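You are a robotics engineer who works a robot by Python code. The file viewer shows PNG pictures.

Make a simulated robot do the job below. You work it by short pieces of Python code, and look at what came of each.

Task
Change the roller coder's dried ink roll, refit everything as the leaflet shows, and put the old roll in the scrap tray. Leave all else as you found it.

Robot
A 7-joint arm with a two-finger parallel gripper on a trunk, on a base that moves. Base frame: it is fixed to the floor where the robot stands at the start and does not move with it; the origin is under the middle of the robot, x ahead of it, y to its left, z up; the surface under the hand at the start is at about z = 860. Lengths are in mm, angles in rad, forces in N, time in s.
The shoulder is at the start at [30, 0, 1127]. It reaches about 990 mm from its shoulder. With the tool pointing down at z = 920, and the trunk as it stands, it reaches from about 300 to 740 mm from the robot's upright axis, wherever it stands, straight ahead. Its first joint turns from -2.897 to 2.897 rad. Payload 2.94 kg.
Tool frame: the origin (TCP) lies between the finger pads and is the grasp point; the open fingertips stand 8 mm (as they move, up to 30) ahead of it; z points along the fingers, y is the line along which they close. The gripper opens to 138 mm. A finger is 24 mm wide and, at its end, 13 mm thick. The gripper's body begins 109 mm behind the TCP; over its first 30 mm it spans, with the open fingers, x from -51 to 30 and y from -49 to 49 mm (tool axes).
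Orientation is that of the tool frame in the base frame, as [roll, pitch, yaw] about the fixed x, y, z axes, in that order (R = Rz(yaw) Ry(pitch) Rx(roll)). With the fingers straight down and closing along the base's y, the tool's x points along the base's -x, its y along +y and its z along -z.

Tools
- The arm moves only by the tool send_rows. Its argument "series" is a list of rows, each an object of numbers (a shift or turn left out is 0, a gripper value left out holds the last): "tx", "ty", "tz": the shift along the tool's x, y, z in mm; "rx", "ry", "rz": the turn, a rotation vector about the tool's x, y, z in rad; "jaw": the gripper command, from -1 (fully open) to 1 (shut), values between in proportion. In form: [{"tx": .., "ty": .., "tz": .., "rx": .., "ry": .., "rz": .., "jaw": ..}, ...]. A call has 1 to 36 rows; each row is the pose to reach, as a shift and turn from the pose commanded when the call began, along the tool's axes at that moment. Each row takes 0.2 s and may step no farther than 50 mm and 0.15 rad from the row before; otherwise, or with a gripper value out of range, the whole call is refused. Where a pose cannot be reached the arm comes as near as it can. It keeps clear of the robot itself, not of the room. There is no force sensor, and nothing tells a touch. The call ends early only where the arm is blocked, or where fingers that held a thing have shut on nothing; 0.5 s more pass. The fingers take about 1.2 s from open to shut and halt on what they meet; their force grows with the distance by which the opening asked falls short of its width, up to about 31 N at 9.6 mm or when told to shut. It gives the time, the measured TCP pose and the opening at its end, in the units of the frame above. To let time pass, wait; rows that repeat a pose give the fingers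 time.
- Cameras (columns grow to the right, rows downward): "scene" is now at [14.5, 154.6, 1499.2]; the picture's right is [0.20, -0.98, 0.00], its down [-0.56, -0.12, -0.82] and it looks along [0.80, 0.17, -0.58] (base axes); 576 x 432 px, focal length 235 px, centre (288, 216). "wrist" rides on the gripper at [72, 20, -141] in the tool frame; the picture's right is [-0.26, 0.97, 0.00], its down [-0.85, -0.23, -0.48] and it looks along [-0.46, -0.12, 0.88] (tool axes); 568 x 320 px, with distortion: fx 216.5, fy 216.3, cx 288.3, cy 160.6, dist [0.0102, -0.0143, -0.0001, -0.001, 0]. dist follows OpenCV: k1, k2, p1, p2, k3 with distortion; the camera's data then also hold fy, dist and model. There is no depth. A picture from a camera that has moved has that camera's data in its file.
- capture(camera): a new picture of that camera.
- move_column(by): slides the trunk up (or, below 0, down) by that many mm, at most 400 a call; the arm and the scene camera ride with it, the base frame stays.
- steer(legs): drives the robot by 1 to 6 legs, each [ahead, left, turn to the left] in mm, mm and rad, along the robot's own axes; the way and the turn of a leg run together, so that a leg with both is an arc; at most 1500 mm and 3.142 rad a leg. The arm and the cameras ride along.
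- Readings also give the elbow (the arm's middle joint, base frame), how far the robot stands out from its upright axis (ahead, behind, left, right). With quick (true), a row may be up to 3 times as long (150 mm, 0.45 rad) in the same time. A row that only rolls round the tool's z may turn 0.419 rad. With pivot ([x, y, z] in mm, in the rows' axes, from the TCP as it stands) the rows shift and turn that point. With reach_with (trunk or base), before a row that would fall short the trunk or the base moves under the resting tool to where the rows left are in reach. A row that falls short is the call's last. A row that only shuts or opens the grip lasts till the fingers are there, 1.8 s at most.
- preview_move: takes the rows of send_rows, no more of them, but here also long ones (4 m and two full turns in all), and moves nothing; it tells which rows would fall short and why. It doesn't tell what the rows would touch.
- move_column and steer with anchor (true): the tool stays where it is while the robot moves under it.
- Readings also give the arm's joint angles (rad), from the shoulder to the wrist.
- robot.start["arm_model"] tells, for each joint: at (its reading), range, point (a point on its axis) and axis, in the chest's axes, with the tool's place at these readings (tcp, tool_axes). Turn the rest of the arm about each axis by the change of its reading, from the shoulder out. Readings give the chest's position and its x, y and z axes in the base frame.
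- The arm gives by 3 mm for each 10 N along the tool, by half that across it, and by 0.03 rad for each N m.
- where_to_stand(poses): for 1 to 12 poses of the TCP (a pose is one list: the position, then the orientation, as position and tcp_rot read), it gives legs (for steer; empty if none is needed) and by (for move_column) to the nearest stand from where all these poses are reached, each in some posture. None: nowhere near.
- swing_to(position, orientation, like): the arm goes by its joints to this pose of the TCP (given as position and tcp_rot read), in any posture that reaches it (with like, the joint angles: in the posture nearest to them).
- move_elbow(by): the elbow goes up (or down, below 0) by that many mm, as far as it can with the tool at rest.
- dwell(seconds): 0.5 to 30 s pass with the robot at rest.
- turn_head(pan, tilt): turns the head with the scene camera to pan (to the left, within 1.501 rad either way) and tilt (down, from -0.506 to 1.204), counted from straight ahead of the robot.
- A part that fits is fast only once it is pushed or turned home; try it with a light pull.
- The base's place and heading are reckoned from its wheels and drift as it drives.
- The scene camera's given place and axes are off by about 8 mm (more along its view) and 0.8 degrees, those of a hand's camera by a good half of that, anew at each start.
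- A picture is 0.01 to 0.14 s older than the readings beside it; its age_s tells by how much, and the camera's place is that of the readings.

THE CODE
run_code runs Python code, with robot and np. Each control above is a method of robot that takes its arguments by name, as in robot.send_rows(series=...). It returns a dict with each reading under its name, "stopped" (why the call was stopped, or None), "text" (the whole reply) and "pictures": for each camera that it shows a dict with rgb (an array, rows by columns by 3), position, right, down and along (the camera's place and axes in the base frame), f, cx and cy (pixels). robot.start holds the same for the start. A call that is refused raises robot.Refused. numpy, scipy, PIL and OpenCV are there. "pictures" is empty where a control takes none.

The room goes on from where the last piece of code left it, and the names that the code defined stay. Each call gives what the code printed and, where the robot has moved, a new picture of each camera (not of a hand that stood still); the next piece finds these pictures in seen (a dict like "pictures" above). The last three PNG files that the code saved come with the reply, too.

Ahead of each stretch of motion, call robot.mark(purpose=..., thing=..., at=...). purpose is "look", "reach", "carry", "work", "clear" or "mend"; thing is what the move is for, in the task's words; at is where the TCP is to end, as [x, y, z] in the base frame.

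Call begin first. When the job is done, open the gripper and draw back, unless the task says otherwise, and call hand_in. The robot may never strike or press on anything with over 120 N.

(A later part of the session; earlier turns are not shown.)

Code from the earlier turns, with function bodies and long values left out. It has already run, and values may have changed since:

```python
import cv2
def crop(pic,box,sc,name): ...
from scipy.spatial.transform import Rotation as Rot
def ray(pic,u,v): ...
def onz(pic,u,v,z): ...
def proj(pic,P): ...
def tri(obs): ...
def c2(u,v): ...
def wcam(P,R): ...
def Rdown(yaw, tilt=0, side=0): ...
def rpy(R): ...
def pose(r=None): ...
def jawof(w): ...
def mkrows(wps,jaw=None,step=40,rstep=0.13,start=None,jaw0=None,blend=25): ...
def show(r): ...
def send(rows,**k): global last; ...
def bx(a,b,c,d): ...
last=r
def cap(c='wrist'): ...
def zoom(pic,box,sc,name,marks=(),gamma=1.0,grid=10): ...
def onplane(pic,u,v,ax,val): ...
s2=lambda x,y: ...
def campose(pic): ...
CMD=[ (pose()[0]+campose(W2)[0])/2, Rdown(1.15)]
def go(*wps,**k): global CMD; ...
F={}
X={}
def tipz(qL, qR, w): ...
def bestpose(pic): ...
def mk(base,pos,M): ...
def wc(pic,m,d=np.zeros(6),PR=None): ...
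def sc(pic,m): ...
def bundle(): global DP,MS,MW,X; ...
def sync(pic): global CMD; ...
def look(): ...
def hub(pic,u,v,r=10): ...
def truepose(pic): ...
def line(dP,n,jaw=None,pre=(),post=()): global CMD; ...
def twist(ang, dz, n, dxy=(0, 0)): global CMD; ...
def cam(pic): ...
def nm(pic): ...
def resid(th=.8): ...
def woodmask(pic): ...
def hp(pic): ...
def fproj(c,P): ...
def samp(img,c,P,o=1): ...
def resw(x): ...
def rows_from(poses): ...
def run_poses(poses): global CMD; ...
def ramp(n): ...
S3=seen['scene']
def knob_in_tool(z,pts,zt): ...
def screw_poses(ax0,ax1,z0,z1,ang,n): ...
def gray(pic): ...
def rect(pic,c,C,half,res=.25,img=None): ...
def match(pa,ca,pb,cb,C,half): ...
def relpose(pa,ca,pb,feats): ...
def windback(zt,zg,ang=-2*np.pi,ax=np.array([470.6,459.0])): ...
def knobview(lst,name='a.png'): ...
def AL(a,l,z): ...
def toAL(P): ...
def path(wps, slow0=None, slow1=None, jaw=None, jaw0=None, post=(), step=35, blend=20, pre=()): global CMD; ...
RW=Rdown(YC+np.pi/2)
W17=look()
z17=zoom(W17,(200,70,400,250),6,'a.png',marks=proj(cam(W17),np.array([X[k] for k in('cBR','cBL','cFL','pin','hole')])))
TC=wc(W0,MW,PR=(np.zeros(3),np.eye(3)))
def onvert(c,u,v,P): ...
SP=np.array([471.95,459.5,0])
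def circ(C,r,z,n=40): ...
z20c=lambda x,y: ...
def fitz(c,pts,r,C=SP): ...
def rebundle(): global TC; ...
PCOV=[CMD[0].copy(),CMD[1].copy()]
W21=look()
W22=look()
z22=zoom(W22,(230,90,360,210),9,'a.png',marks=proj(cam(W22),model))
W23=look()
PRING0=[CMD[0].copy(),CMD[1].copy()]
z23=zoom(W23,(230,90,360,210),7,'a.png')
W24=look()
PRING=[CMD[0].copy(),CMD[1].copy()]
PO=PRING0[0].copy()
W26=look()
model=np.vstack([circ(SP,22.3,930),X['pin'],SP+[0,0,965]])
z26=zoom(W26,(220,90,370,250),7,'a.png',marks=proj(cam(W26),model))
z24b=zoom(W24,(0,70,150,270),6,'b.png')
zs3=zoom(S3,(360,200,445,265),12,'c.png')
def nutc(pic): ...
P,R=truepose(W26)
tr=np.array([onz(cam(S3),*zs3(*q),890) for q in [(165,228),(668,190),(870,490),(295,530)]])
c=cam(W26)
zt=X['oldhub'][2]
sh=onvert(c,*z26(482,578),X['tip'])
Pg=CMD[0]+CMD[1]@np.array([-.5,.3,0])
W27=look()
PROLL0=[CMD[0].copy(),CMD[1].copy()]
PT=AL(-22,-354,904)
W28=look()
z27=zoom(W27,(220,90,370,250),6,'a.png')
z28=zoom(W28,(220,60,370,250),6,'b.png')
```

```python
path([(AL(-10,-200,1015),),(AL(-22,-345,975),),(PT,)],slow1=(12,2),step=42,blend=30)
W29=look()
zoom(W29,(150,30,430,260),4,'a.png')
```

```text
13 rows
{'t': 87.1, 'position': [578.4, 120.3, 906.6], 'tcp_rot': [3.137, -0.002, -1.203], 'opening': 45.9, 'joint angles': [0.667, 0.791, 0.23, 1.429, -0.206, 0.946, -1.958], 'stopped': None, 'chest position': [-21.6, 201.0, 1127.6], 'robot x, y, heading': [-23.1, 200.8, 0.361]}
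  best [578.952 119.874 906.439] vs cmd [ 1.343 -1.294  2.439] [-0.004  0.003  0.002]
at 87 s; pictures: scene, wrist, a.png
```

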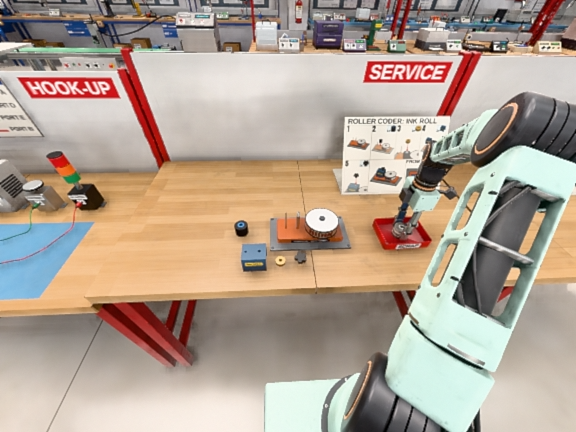

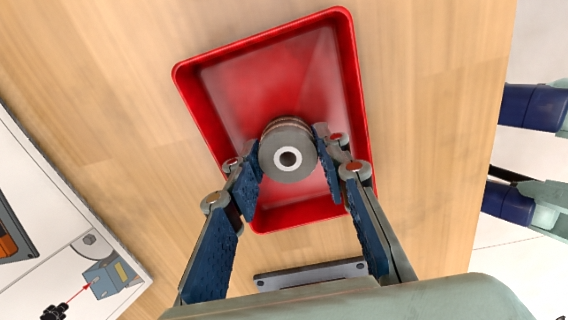

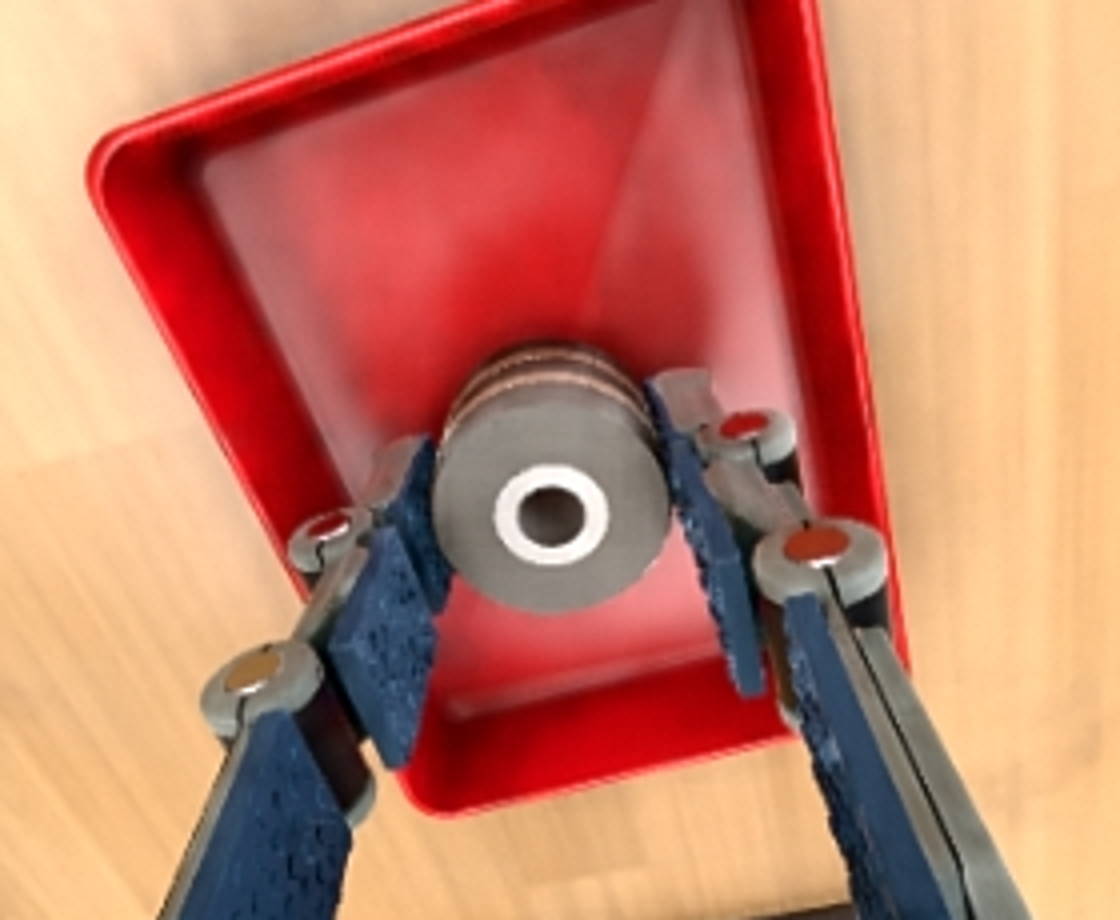

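```python
robot.mark(purpose='clear',thing='dried ink roll',at=CMD[0].tolist())
send([{'jaw':jawof(50)},{'jaw':jawof(60)}])
PN=X['newroll']+[-.9,.7,3.0]-RW@np.array([0,.5,0])
robot.mark(purpose='reach',thing='new ink roll',at=PN.tolist())
path([(AL(-18,-300,985),),(AL(-5,-100,1018),),(AL(8,100,1018),),(np.r_[PN[:2],975],),(PN,)],slow0=(30,2),slow1=(18,2),jaw=jawof(64),step=45,blend=22)
W30=look()
z30=zoom(W30,(220,60,370,250),6,'a.png',gamma=.7)
h=hub(W30,288,158,19);print(h,z28(408,592),onz(TC,*h,3.7),onz(TC,*z28(408,592),3.7))
```

```text
{'t': 88.1, 'position': [578.0, 118.3, 904.4], 'tcp_rot': [3.137, -0.002, -1.203], 'opening': 59.8, 'joint angles': [0.667, 0.792, 0.23, 1.429, -0.206, 0.946, -1.958], 'stopped': None, 'chest position': [-21.5, 200.9, 1127.5], 'robot x, y, heading': [-23.1, 200.8, 0.361]}
20 rows
{'t': 92.5, 'position': [414.8, 642.7, 903.6], 'tcp_rot': [3.137, -0.002, -1.203], 'opening': 63.6, 'joint angles': [-0.251, 0.852, 0.33, 1.347, -0.295, 0.995, -0.937], 'stopped': None, 'chest position': [-21.5, 200.9, 1127.5], 'robot x, y, heading': [-23.1, 200.8, 0.361]}
  best [415.739 643.172 903.263] vs cmd [ 0.243 -1.633  0.923] [-0.004  0.003  0.002]
(np.float64(287.8862956471549), np.float64(158.13222717290313)) (287.5, 158.16666666666669) [-0.252  0.504  3.7  ] [-0.205  0.218  3.7  ]
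at 93 s; pictures: scene, wrist, a.png
```

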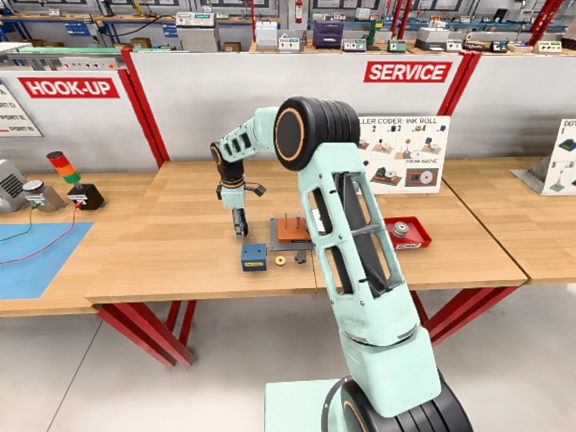

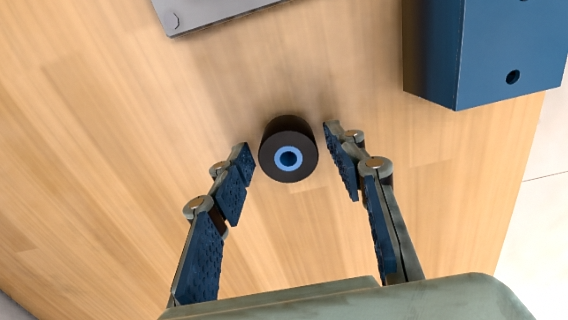

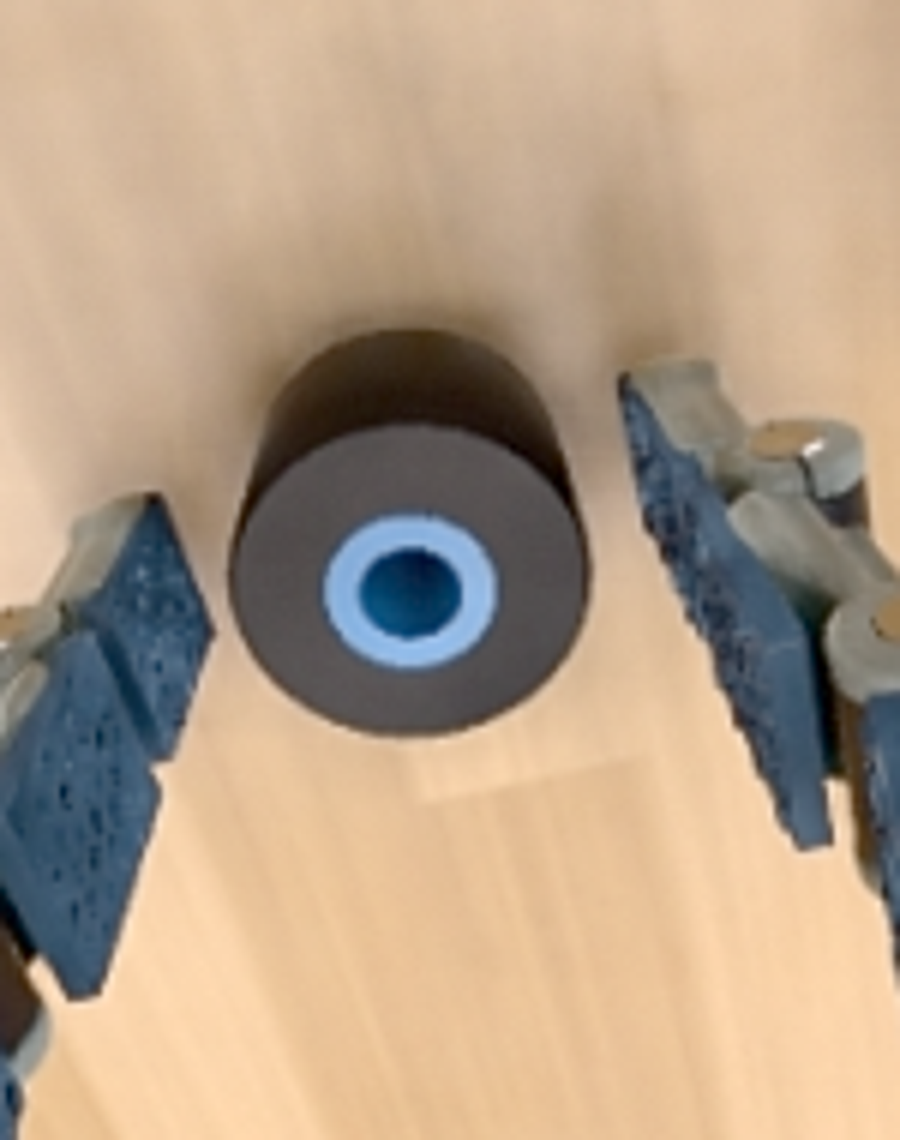

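```python
send([{'jaw':jawof(51)},{'jaw':1}])
assert 40<last['opening']<50
PI=PROLL0[0]+[0.6,0,0]
robot.mark(purpose='carry',thing='new ink roll',at=PI.tolist())
path([(AL(11,170,985),),(AL(6,95,1026),),(AL(0,8,1026),),(np.r_[PI[:2],1012],)],slow0=(22,2),slow1=(6,1),blend=18)
W31=look()
z31=zoom(W31,(220,60,370,250),6,'a.png',gamma=.7)
h=hub(W31,288,158,19);print(h,onz(TC,*h,3.7))
z28b=zoom(W28,(190,0,420,160),6,'b.png',marks=proj(cam(W28),np.array([X['nut']])))
z31b=zoom(W31,(190,0,420,160),6,'c.png',marks=proj(cam(W31),np.array([X['nut']])))
```

```text
{'t': 93.9, 'position': [414.7, 642.9, 903.5], 'tcp_rot': [3.137, -0.002, -1.203], 'opening': 45.4, 'joint angles': [-0.251, 0.852, 0.33, 1.347, -0.295, 0.995, -0.937], 'stopped': None, 'chest position': [-21.5, 200.9, 1127.5], 'robot x, y, heading': [-23.1, 200.8, 0.361]}
12 rows
{'t': 96.7, 'position': [472.8, 459.7, 1012.4], 'tcp_rot': [3.136, -0.002, -1.203], 'opening': 45.4, 'joint angles': [0.12, 0.534, 0.347, 1.566, -0.199, 1.082, -1.299], 'stopped': None, 'chest position': [-21.4, 201.0, 1127.5], 'robot x, y, heading': [-23.1, 200.8, 0.361]}
  best [ 473.189  460.297 1012.634] vs cmd [1.524 0.094 0.634] [-0.004  0.004  0.002]
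(np.float64(287.399832087956), np.float64(158.13468791888886)) [-0.159  0.153  3.7  ]
Traceback (most recent call last):
  File "code50", line 10, in <module>
    z28b=zoom(W28,(190,0,420,160),6,'b.png',marks=proj(cam(W28),np.array([X['nut']])))
  File "code10", line 7, in zoom
    for u,v in marks:
        ^^^
TypeError: cannot unpack non-iterable numpy.float64 object
at 97 s; pictures: scene, wrist, a.png
```

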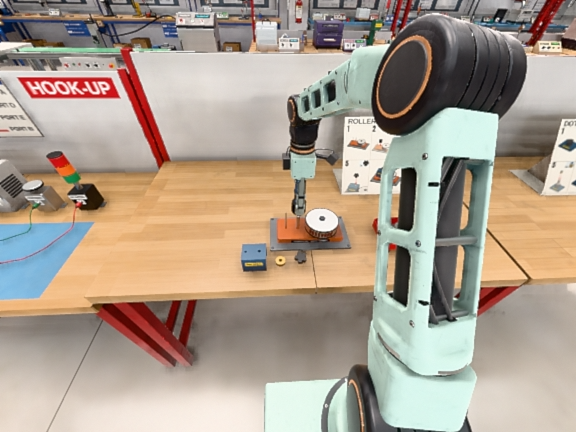

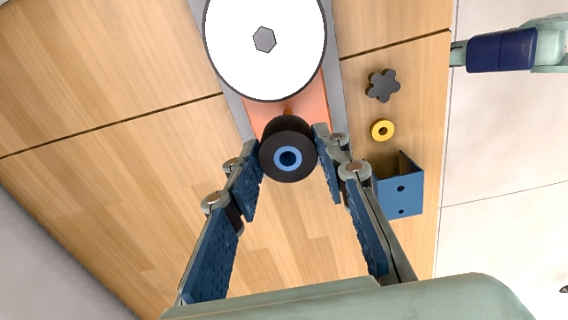

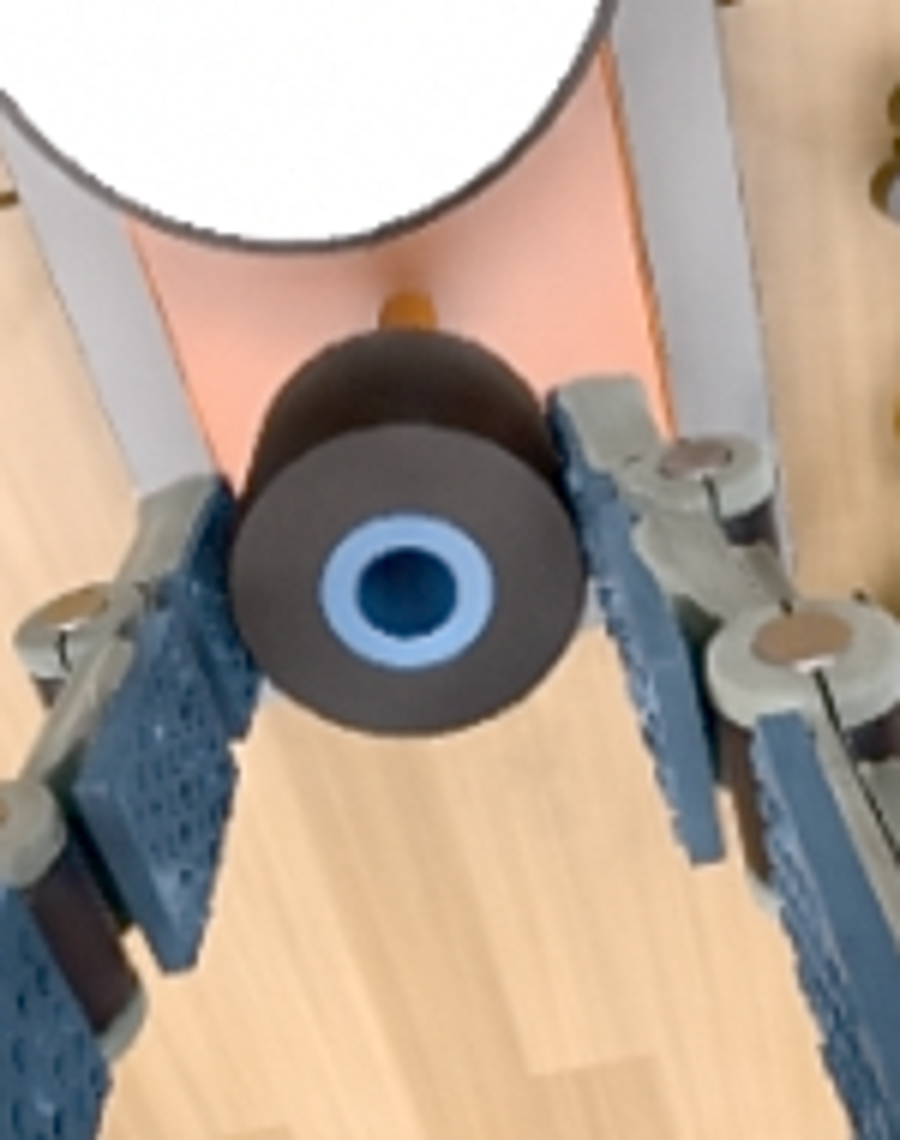

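```python
c26=cam(W26)
featsB=[(X['nut'],14),(onz(c26,412,157,873),17),(onz(c26,421,102,886),18),(onz(c26,438,237,923),7),(onz(c26,436,263,923),6),(onz(c26,201,110,865),7),(onz(c26,360,65,863),7),(onz(c26,510,26,860.7),8),(onz(c26,472,215,923),4)]
for w in (W27,W28,W31):
    DP[id(w)]=relpose(W26,c26,w,featsB);P,R=truepose(w)
    print(nm(w),'roll top',P+R@[-.2,.2,3.7],'bottom',P+R@[-.2,.2,42.3],Rot.from_matrix(R@RW.T).as_rotvec())
print(onz(cam(W27),*z27(402,580),964.3),onz(cam(W26),*z26(484,683),964.3),onz(cam(W27),*z27(494,852),964),X['pin'])
```

```text
9 rms px 0.06656669644020473 d [ 0.035 -0.05  -0.091 -0.001  0.002 -0.001] P [471.6   459.104 932.245]
W27 roll top [471.33  459.217 928.546] bottom [471.213 459.198 889.946] [-0.001  0.003  0.001]
7 rms px 0.140557062217085 d [-0.35  -0.288  0.3   -0.001  0.001 -0.001] P [ 472.005  460.044 1020.822]
W28 roll top [ 471.739  460.155 1017.122] bottom [471.661 460.117 978.522] [-0.001  0.002  0.001]
7 rms px 0.1043264864304161 d [-0.314 -0.456 -0.81  -0.002 -0.    -0.   ] P [ 472.875  459.841 1011.824]
W31 roll top [ 472.6    459.933 1008.125] bottom [472.435 459.692 969.526] [-0.006  0.004  0.002]
[472.021 459.506 964.3  ] [471.915 459.623 964.3  ] [457.828 496.24  964.   ] [457.904 496.711 964.005]
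at 97 s; pictures: none, as the robot has not moved
```

```python
B=CMD[0]+[-.5,0,0]
run_poses([(np.r_[B[:2],z],0,None) for z in (1009,1003,997,991,986,982)])
W32=look();lag=bestpose(W32)[0][2]-CMD[0][2];h=hub(W32,288,158,19);print(lag,h)
if lag<2.5 and abs(h[1]-158.1)<.6:
    run_poses([(np.r_[B[:2]+[0,.2],z],0,None) for z in (974,962,950,940,934,930)])
    W33=look();DP[id(W33)]=relpose(W26,c26,W33,featsB)
    z33=zoom(W33,(220,90,370,250),6,'a.png',gamma=.7)
```

```text
{'t': 98.2, 'position': [472.0, 459.0, 982.4], 'tcp_rot': [3.137, -0.002, -1.203], 'opening': 45.4, 'joint angles': [0.115, 0.567, 0.339, 1.604, -0.215, 1.012, -1.286], 'stopped': None, 'chest position': [-21.4, 200.9, 1127.5], 'robot x, y, heading': [-23.1, 200.8, 0.361]}
  best [472.671 458.848 982.512] vs cmd [ 1.506 -1.355  0.512] [-0.004  0.004  0.003]
0.5120053895331012 (np.float64(287.33224372015485), np.float64(158.1153594840496))
{'t': 99.8, 'position': [471.7, 459.8, 932.7], 'tcp_rot': [3.137, -0.002, -1.203], 'opening': 45.4, 'joint angles': [0.101, 0.639, 0.319, 1.642, -0.243, 0.904, -1.264], 'stopped': None, 'chest position': [-21.8, 200.6, 1127.6], 'robot x, y, heading': [-23.1, 200.8, 0.361]}
  best [472.201 460.294 933.077] vs cmd [ 1.036 -0.109  3.077] [-0.005  0.003  0.002]
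9 rms px 0.0853245634122544 d [-0.15  -0.897  0.364 -0.001 -0.004 -0.001] P [472.051 459.397 933.441]
at 100 s; pictures: scene, wrist, a.png
```

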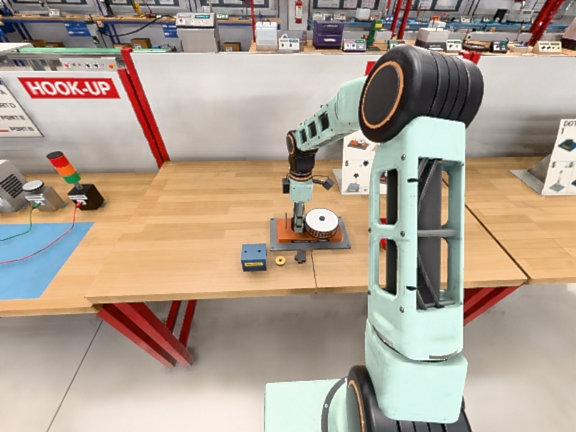

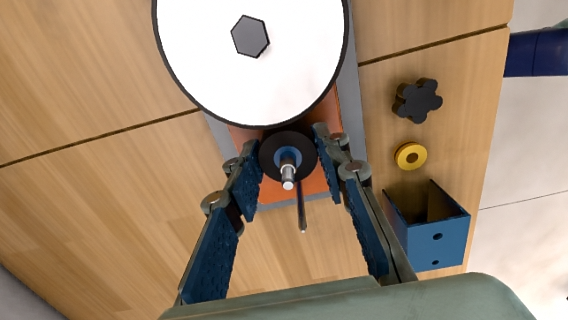

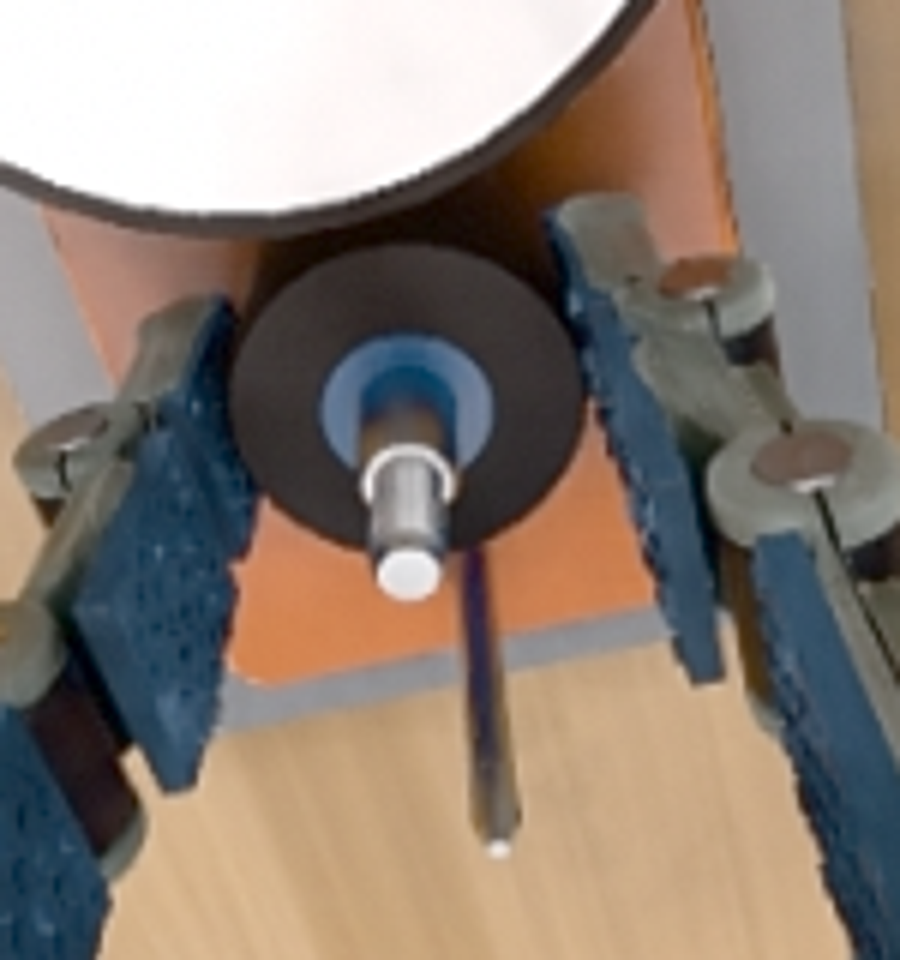

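```python
robot.mark(purpose='work',thing='new ink roll',at=[472,459.5,932])
line([0,0,-4],2)
W34=look();DP[id(W34)]=relpose(W26,c26,W34,featsB)
z34=zoom(W34,(220,90,370,250),6,'a.png',gamma=.7)
```

```text
{'t': 100.4, 'position': [471.7, 459.9, 932.7], 'tcp_rot': [3.137, -0.002, -1.203], 'opening': 45.4, 'joint angles': [0.101, 0.642, 0.319, 1.641, -0.243, 0.904, -1.264], 'stopped': None, 'chest position': [-21.8, 199.7, 1126.6], 'robot x, y, heading': [-23.1, 200.8, 0.361]}
  best [472.214 460.345 933.077] vs cmd [ 1.049 -0.058  7.077] [-0.005  0.003  0.003]
9 rms px 0.09135750012012533 d [-0.155 -0.961  0.325 -0.001 -0.004 -0.001] P [472.058 459.384 933.402]
at 100 s; pictures: scene, wrist, a.png
```

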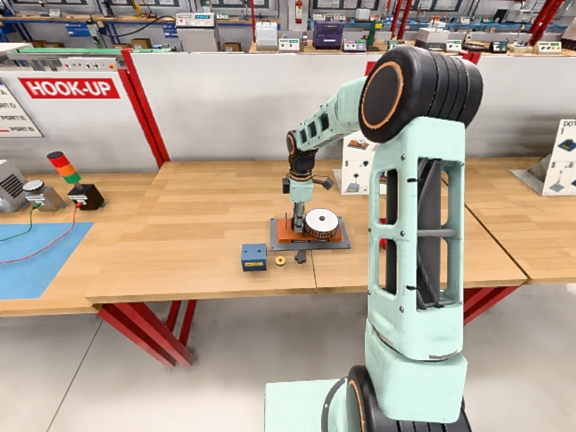

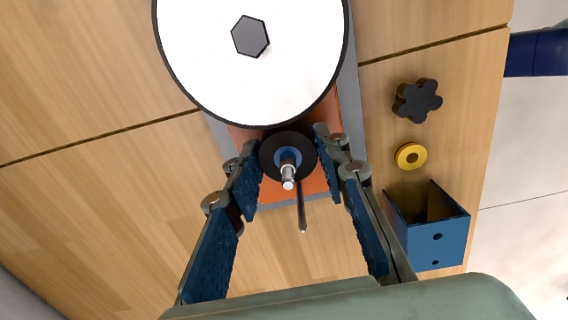

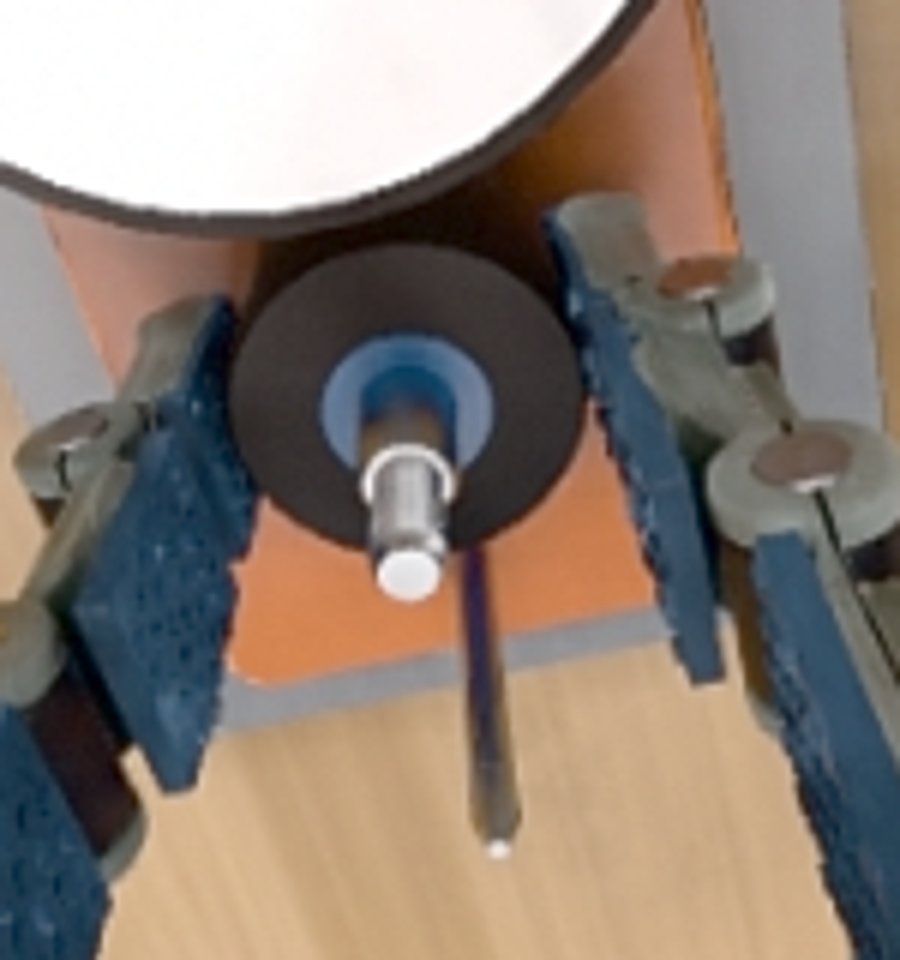

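```python
robot.mark(purpose='clear',thing='new ink roll',at=[472,459.5,933])
Pg=CMD[0]+[0,0,6]
run_poses([(Pg,0,None),(Pg,0,jawof(58))])
W35=look()
robot.mark(purpose='reach',thing='brass ring',at=PRING[0].tolist())
path([(AL(-5,0,1010),),(AL(-70,25,1000),),(np.r_[PRING[0][:2],950],),(PRING[0]+[0,0,.3],)],slow0=(58,3),slow1=(14,2),jaw=jawof(46),jaw0=jawof(58),blend=15)
W36=look()
z36=zoom(W36,(230,90,360,210),7,'a.png');z36b=zoom(W36,(0,70,150,270),6,'b.png',gamma=.6)
z35=zoom(W35,(220,90,370,250),7,'c.png',gamma=.7)
```

```text
{'t': 101.1, 'position': [471.7, 460.1, 932.7], 'tcp_rot': [3.137, -0.002, -1.203], 'opening': 58.4, 'joint angles': [0.101, 0.639, 0.319, 1.642, -0.243, 0.904, -1.265], 'stopped': None, 'chest position': [-21.7, 200.2, 1126.5], 'robot x, y, heading': [-23.0, 200.9, 0.361]}
  best [472.253 460.595 933.03 ] vs cmd [1.088 0.192 1.03 ] [-0.005  0.004  0.003]
13 rows
{'t': 104.1, 'position': [339.3, 474.2, 891.6], 'tcp_rot': [3.139, -0.002, -1.205], 'opening': 45.9, 'joint angles': [-0.028, 0.501, 0.335, 2.053, -0.274, 0.634, -1.026], 'stopped': None, 'chest position': [-21.6, 200.2, 1126.6], 'robot x, y, heading': [-23.1, 200.8, 0.361]}
  best [339.31  474.499 891.316] vs cmd [ 0.144 -1.14   0.716] [-0.004  0.001 -0.   ]
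at 104 s; pictures: scene, wrist, a.png, b.png, c.png
```

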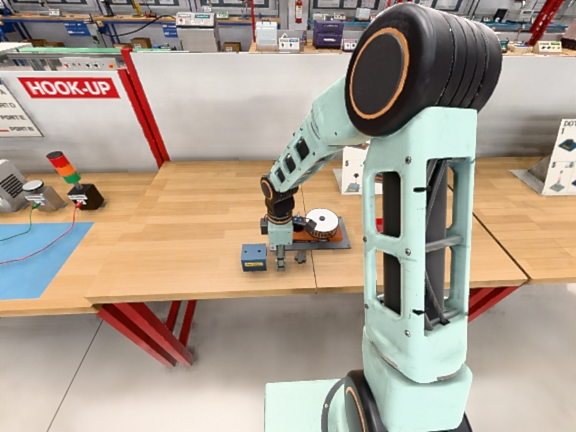

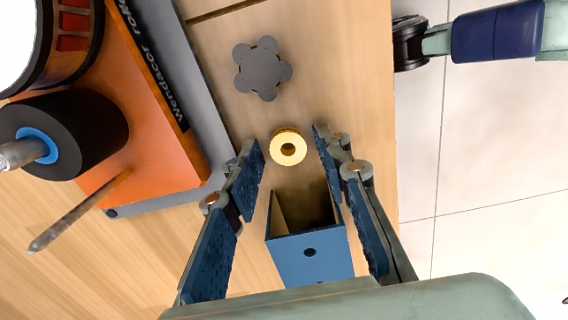

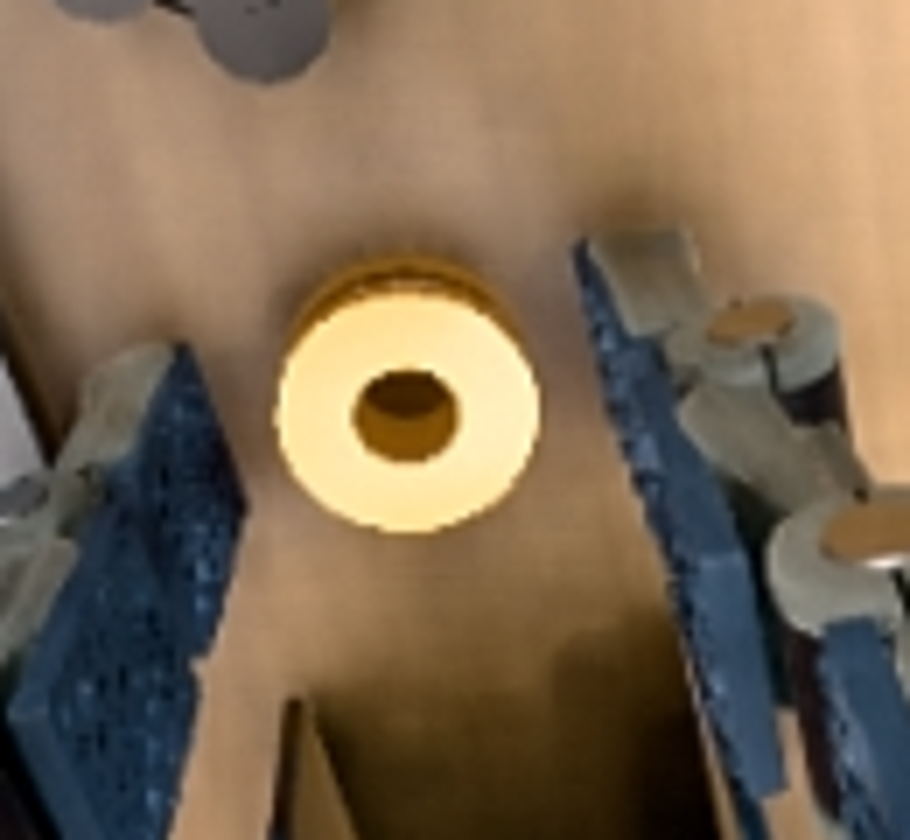

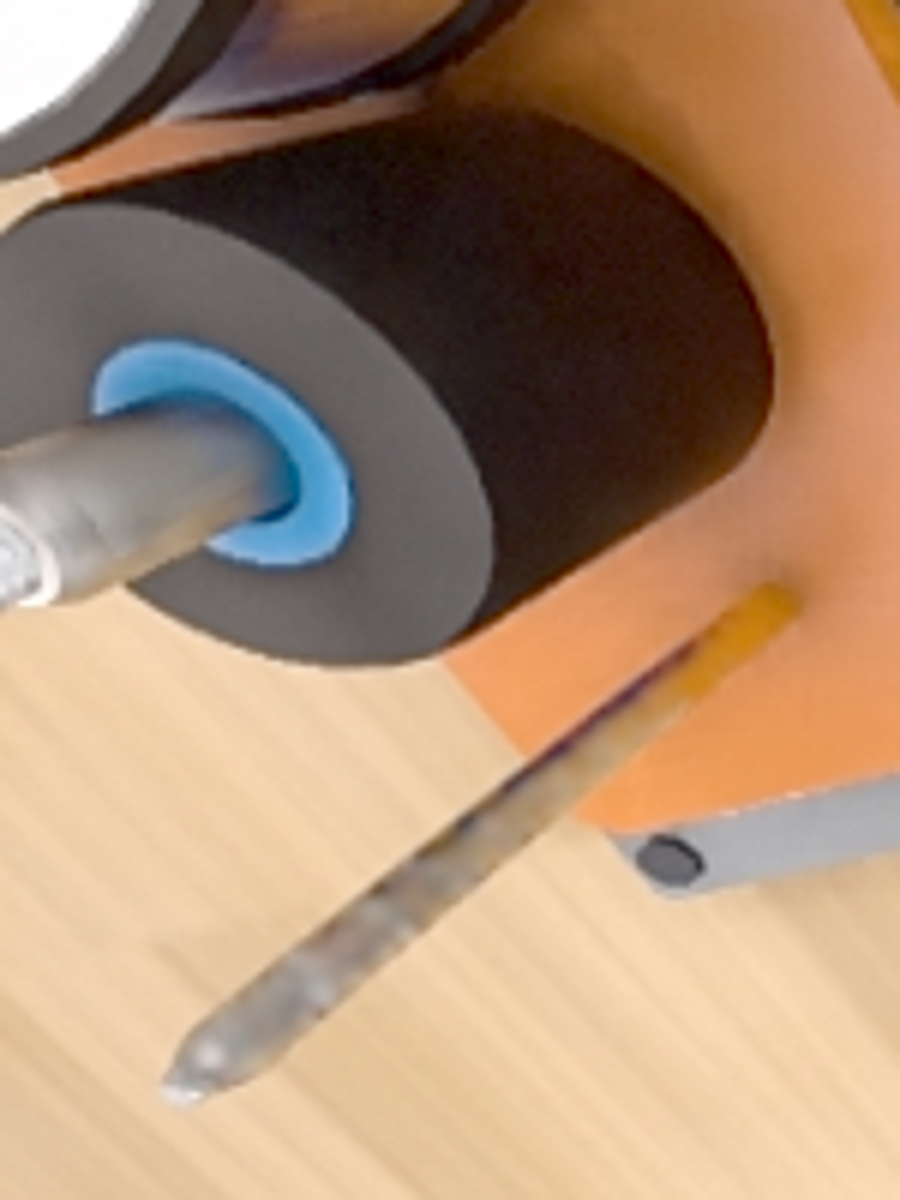

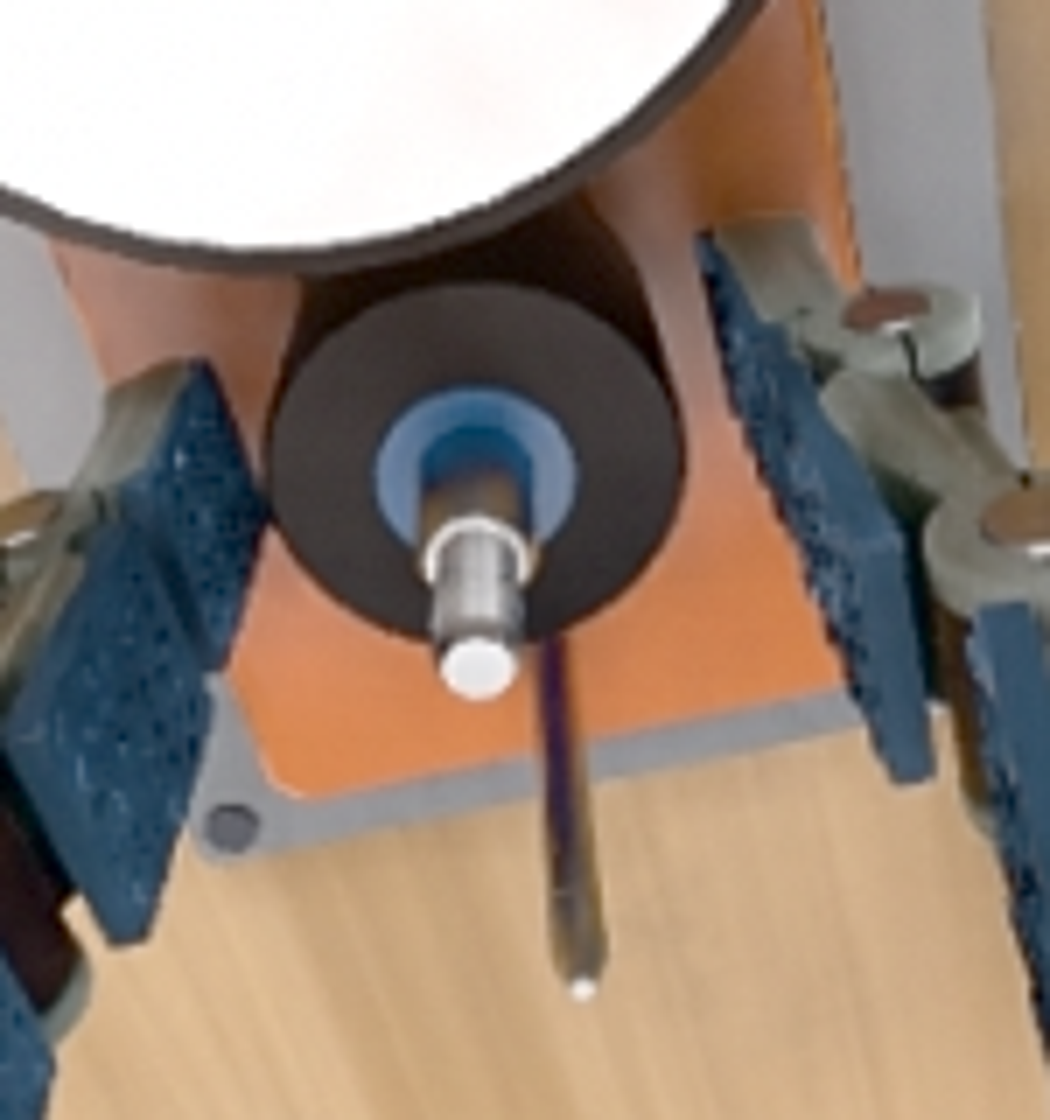

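```python
send([{'jaw':jawof(36)},{'jaw':1}])
assert 24<last['opening']<34
PI=PRING0[0]+[-.6,.6,0]
robot.mark(purpose='carry',thing='brass ring',at=PI.tolist())
path([(AL(-105,55,965),),(AL(-50,22,1012),),(AL(-4,1,1014),),(np.r_[PI[:2],1001],)],slow0=(20,2),slow1=(6,1),blend=16)
W37=look();DP[id(W37)]=relpose(W26,c26,W37,featsB[:1]+featsB[2:]);DP[id(W23)]=relpose(W26,c26,W23,featsB[:1]+featsB[2:])
def brass(pic,u=288,v=150,r=26):
    b=pic['rgb'].astype(float)[v-r:v+r+1,u-r:u+r+1];b=cv2.resize(b,None,fx=8,fy=8,interpolation=cv2.INTER_CUBIC);return b
z37=zoom(W37,(230,90,360,210),7,'a.png',marks=proj(cam(W37),[[471.95,459.55,964.3],[471.95,459.55,946.8],X['pin']]))
```

```text
{'t': 105.3, 'position': [339.5, 474.2, 891.7], 'tcp_rot': [3.139, -0.002, -1.205], 'opening': 28.4, 'joint angles': [-0.028, 0.501, 0.335, 2.053, -0.274, 0.634, -1.028], 'stopped': None, 'chest position': [-21.6, 200.2, 1126.6], 'robot x, y, heading': [-23.1, 200.8, 0.361]}
10 rows
{'t': 107.8, 'position': [472.3, 459.6, 1002.0], 'tcp_rot': [3.139, -0.004, -1.205], 'opening': 28.4, 'joint angles': [0.122, 0.545, 0.351, 1.583, -0.208, 1.054, -1.288], 'stopped': None, 'chest position': [-21.7, 200.2, 1126.6], 'robot x, y, heading': [-23.1, 200.8, 0.361]}
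  best [ 472.237  459.508 1001.796] vs cmd [ 1.313 -0.935  0.796] [-0.005  0.001  0.   ]
6 rms px 0.14772046692208654 d [-0.041  0.298 -0.627 -0.001  0.    -0.   ] P [ 472.196  459.806 1001.168]
6 rms px 0.09818017062333954 d [ 0.157 -0.659 -0.437 -0.002  0.     0.001] P [472.2   458.774 960.819]
at 108 s; pictures: scene, wrist, a.png
```

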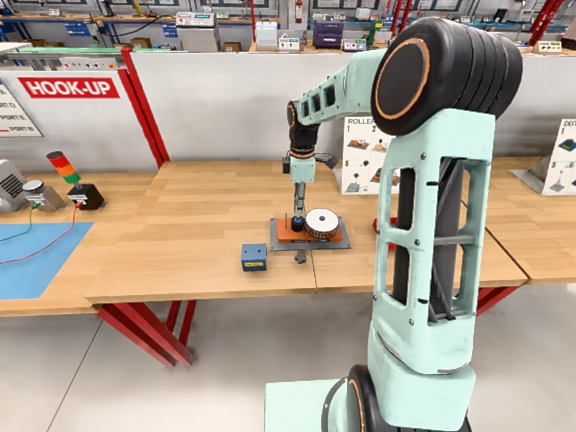

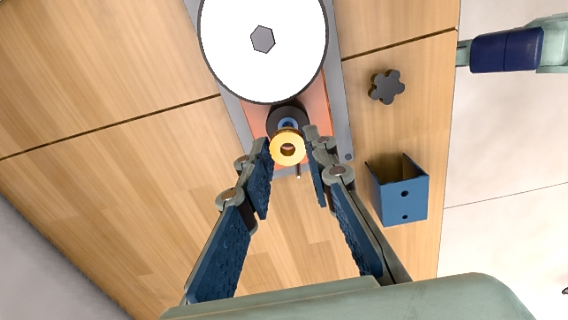

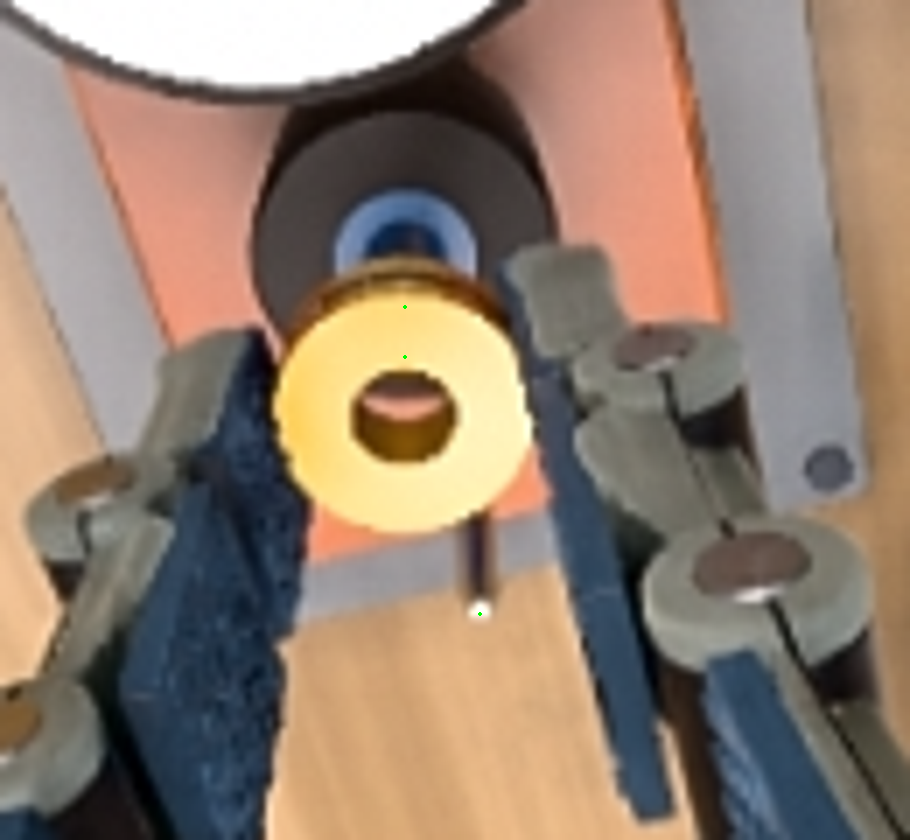

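```python
SP=np.array([471.95,459.55,0])
rt=onvert(cam(W23),*z23(404,423),SP);print('ring top before',rt,onvert(cam(W22),*z22(528,537),SP))
P,R=truepose(W37)
for zt in (19,20,21):
    t=onz(TC,*z37(403.5,416),zt);print(t,P+R@t,P+R@(t+[0,0,12]))
print(onz(cam(W37),*z37(480,610),964),onz(cam(W37),*z37(406,257),928.6))
```

```text
ring top before [471.939 459.549 941.361] [471.748 459.527 941.033]
[ 0.236  0.052 19.   ] [472.215 459.459 982.17 ] [472.205 459.39  970.17 ]
[-0.22  -0.073 20.   ] [472.168 459.923 981.168] [472.158 459.855 969.168]
[-0.676 -0.199 21.   ] [472.122 460.388 980.165] [472.111 460.32  968.165]
[457.984 496.144 964.   ] [471.874 458.749 928.6  ]
at 108 s; pictures: none, as the robot has not moved
```

```python
B=CMD[0]+[-.3,-.1,0]
run_poses([(np.r_[B[:2],z],0,None) for z in (998,992,985,979,974,969)])
W38=look();lag=bestpose(W38)[0][2]-CMD[0][2];print(lag)
zoom(W38,(230,90,360,210),7,'b.png')
if lag<2.5:
    run_poses([(np.r_[B[:2],z],0,None) for z in (964,960,957)])
    W39=look();DP[id(W39)]=relpose(W26,c26,W39,featsB[:1]+featsB[2:])
    z39=zoom(W39,(230,90,360,210),7,'a.png')
```

```text
{'t': 109.2, 'position': [471.9, 459.3, 969.6], 'tcp_rot': [3.139, -0.004, -1.203], 'opening': 28.4, 'joint angles': [0.115, 0.583, 0.339, 1.62, -0.227, 0.979, -1.276], 'stopped': None, 'chest position': [-21.5, 200.2, 1126.6], 'robot x, y, heading': [-23.1, 200.8, 0.361]}
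  best [471.584 459.347 969.619] vs cmd [ 0.96  -0.996  0.619] [-0.005  0.001  0.001]
0.6188607821427468
{'t': 110.0, 'position': [471.5, 458.8, 962.2], 'tcp_rot': [3.142, -0.005, -1.206], 'opening': 28.4, 'joint angles': [0.113, 0.595, 0.335, 1.623, -0.23, 0.965, -1.272], 'stopped': None, 'chest position': [-22.5, 199.0, 1128.4], 'robot x, y, heading': [-23.1, 200.8, 0.359]}
  best [471.571 458.85  962.344] vs cmd [ 0.947 -1.493  5.344] [-0.004 -0.001 -0.   ]
6 rms px 0.10458375858626359 d [ 0.464 -0.014  0.268 -0.001  0.002  0.   ] P [472.035 458.836 962.612]
at 110 s; pictures: scene, wrist, b.png, a.png
```

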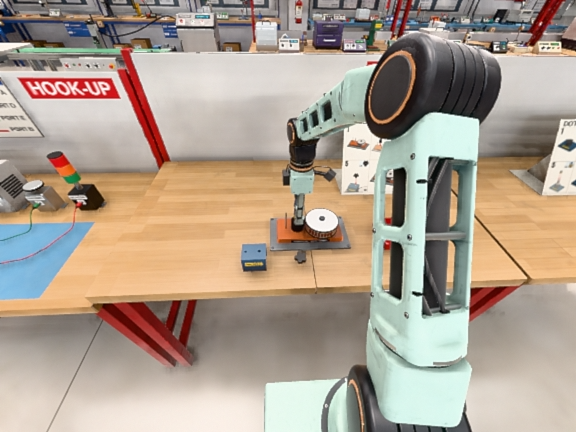

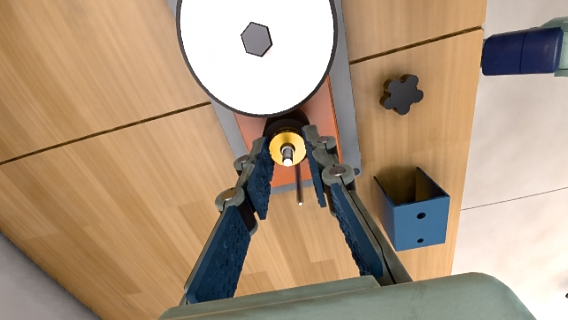

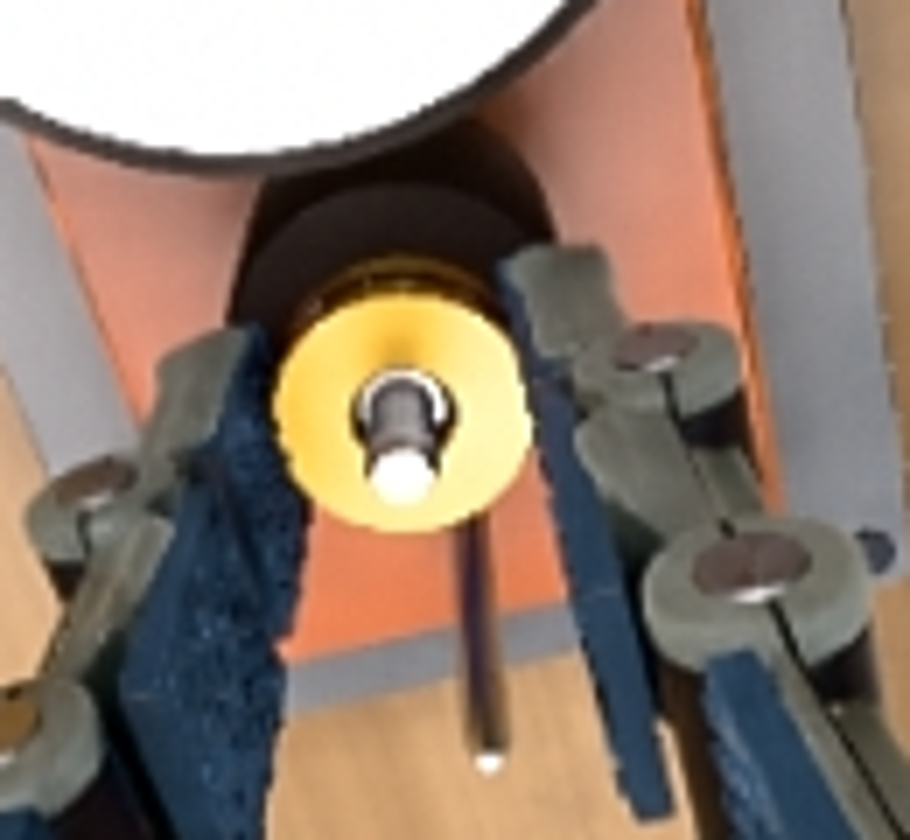

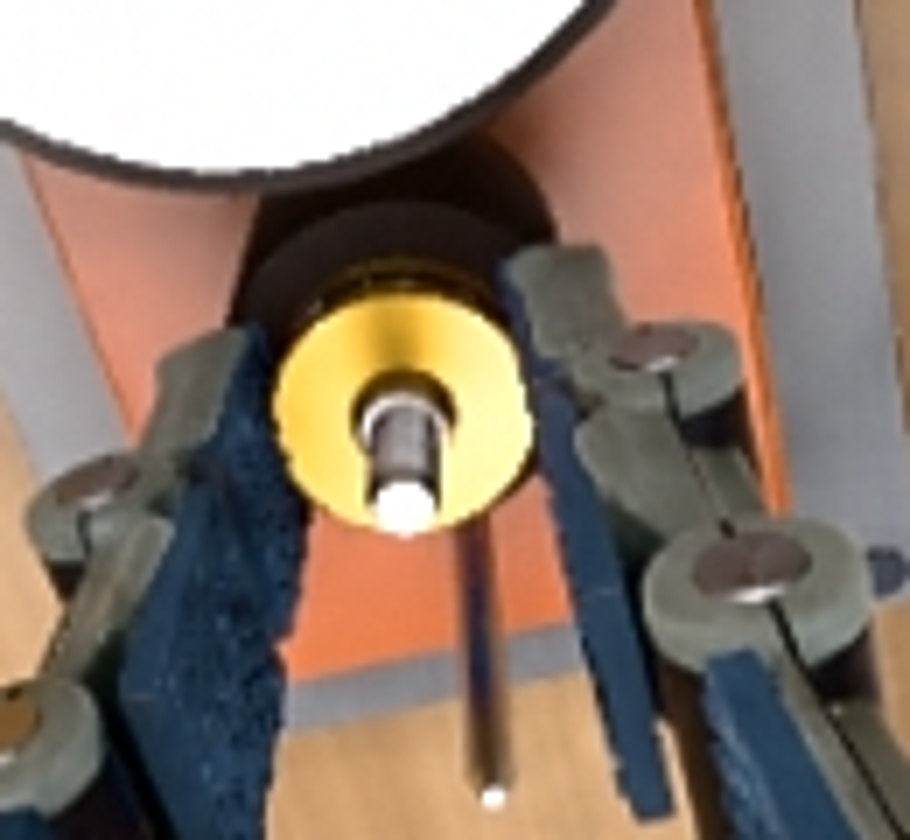

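```python
robot.mark(purpose='clear',thing='brass ring',at=[472,459.5,962])
Pg=CMD[0]+[0,0,4.5]
run_poses([(Pg,0,None),(Pg,0,jawof(44))])
PG=PCOV[0]+[0,0,.4]+RW@np.array([0,-.4,0])
robot.mark(purpose='reach',thing='cover',at=PG.tolist())
path([(AL(-10,8,1015),),(AL(-80,85,1005),),(np.r_[PG[:2],975],),(PG,)],slow0=(36,2),slow1=(14,2),jaw=jawof(76),jaw0=jawof(44),blend=15)
W40=look()
z40=zoom(W40,(200,70,400,250),5,'a.png');zoom(W40,(0,0,120,80),9,'b.png',gamma=.7);zoom(W21,(0,0,120,80),9,'c.png',gamma=.7)
```

```text
{'t': 110.7, 'position': [470.1, 458.6, 961.4], 'tcp_rot': [3.14, -0.005, -1.204], 'opening': 44.1, 'joint angles': [0.112, 0.592, 0.337, 1.63, -0.23, 0.96, -1.271], 'stopped': None, 'chest position': [-20.8, 199.6, 1125.5], 'robot x, y, heading': [-23.1, 200.9, 0.361]}
12 rows
{'t': 113.5, 'position': [310.1, 549.4, 920.7], 'tcp_rot': [3.139, 0.0, -1.206], 'opening': 75.9, 'joint angles': [-0.168, 0.508, 0.382, 1.934, -0.267, 0.752, -0.869], 'stopped': None, 'chest position': [-20.8, 199.6, 1125.6], 'robot x, y, heading': [-23.1, 200.8, 0.361]}
  best [310.808 550.42  920.934] vs cmd [ 0.508 -0.235  1.134] [-0.002  0.002 -0.001]
at 114 s; pictures: scene, wrist, a.png, b.png, c.png
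```

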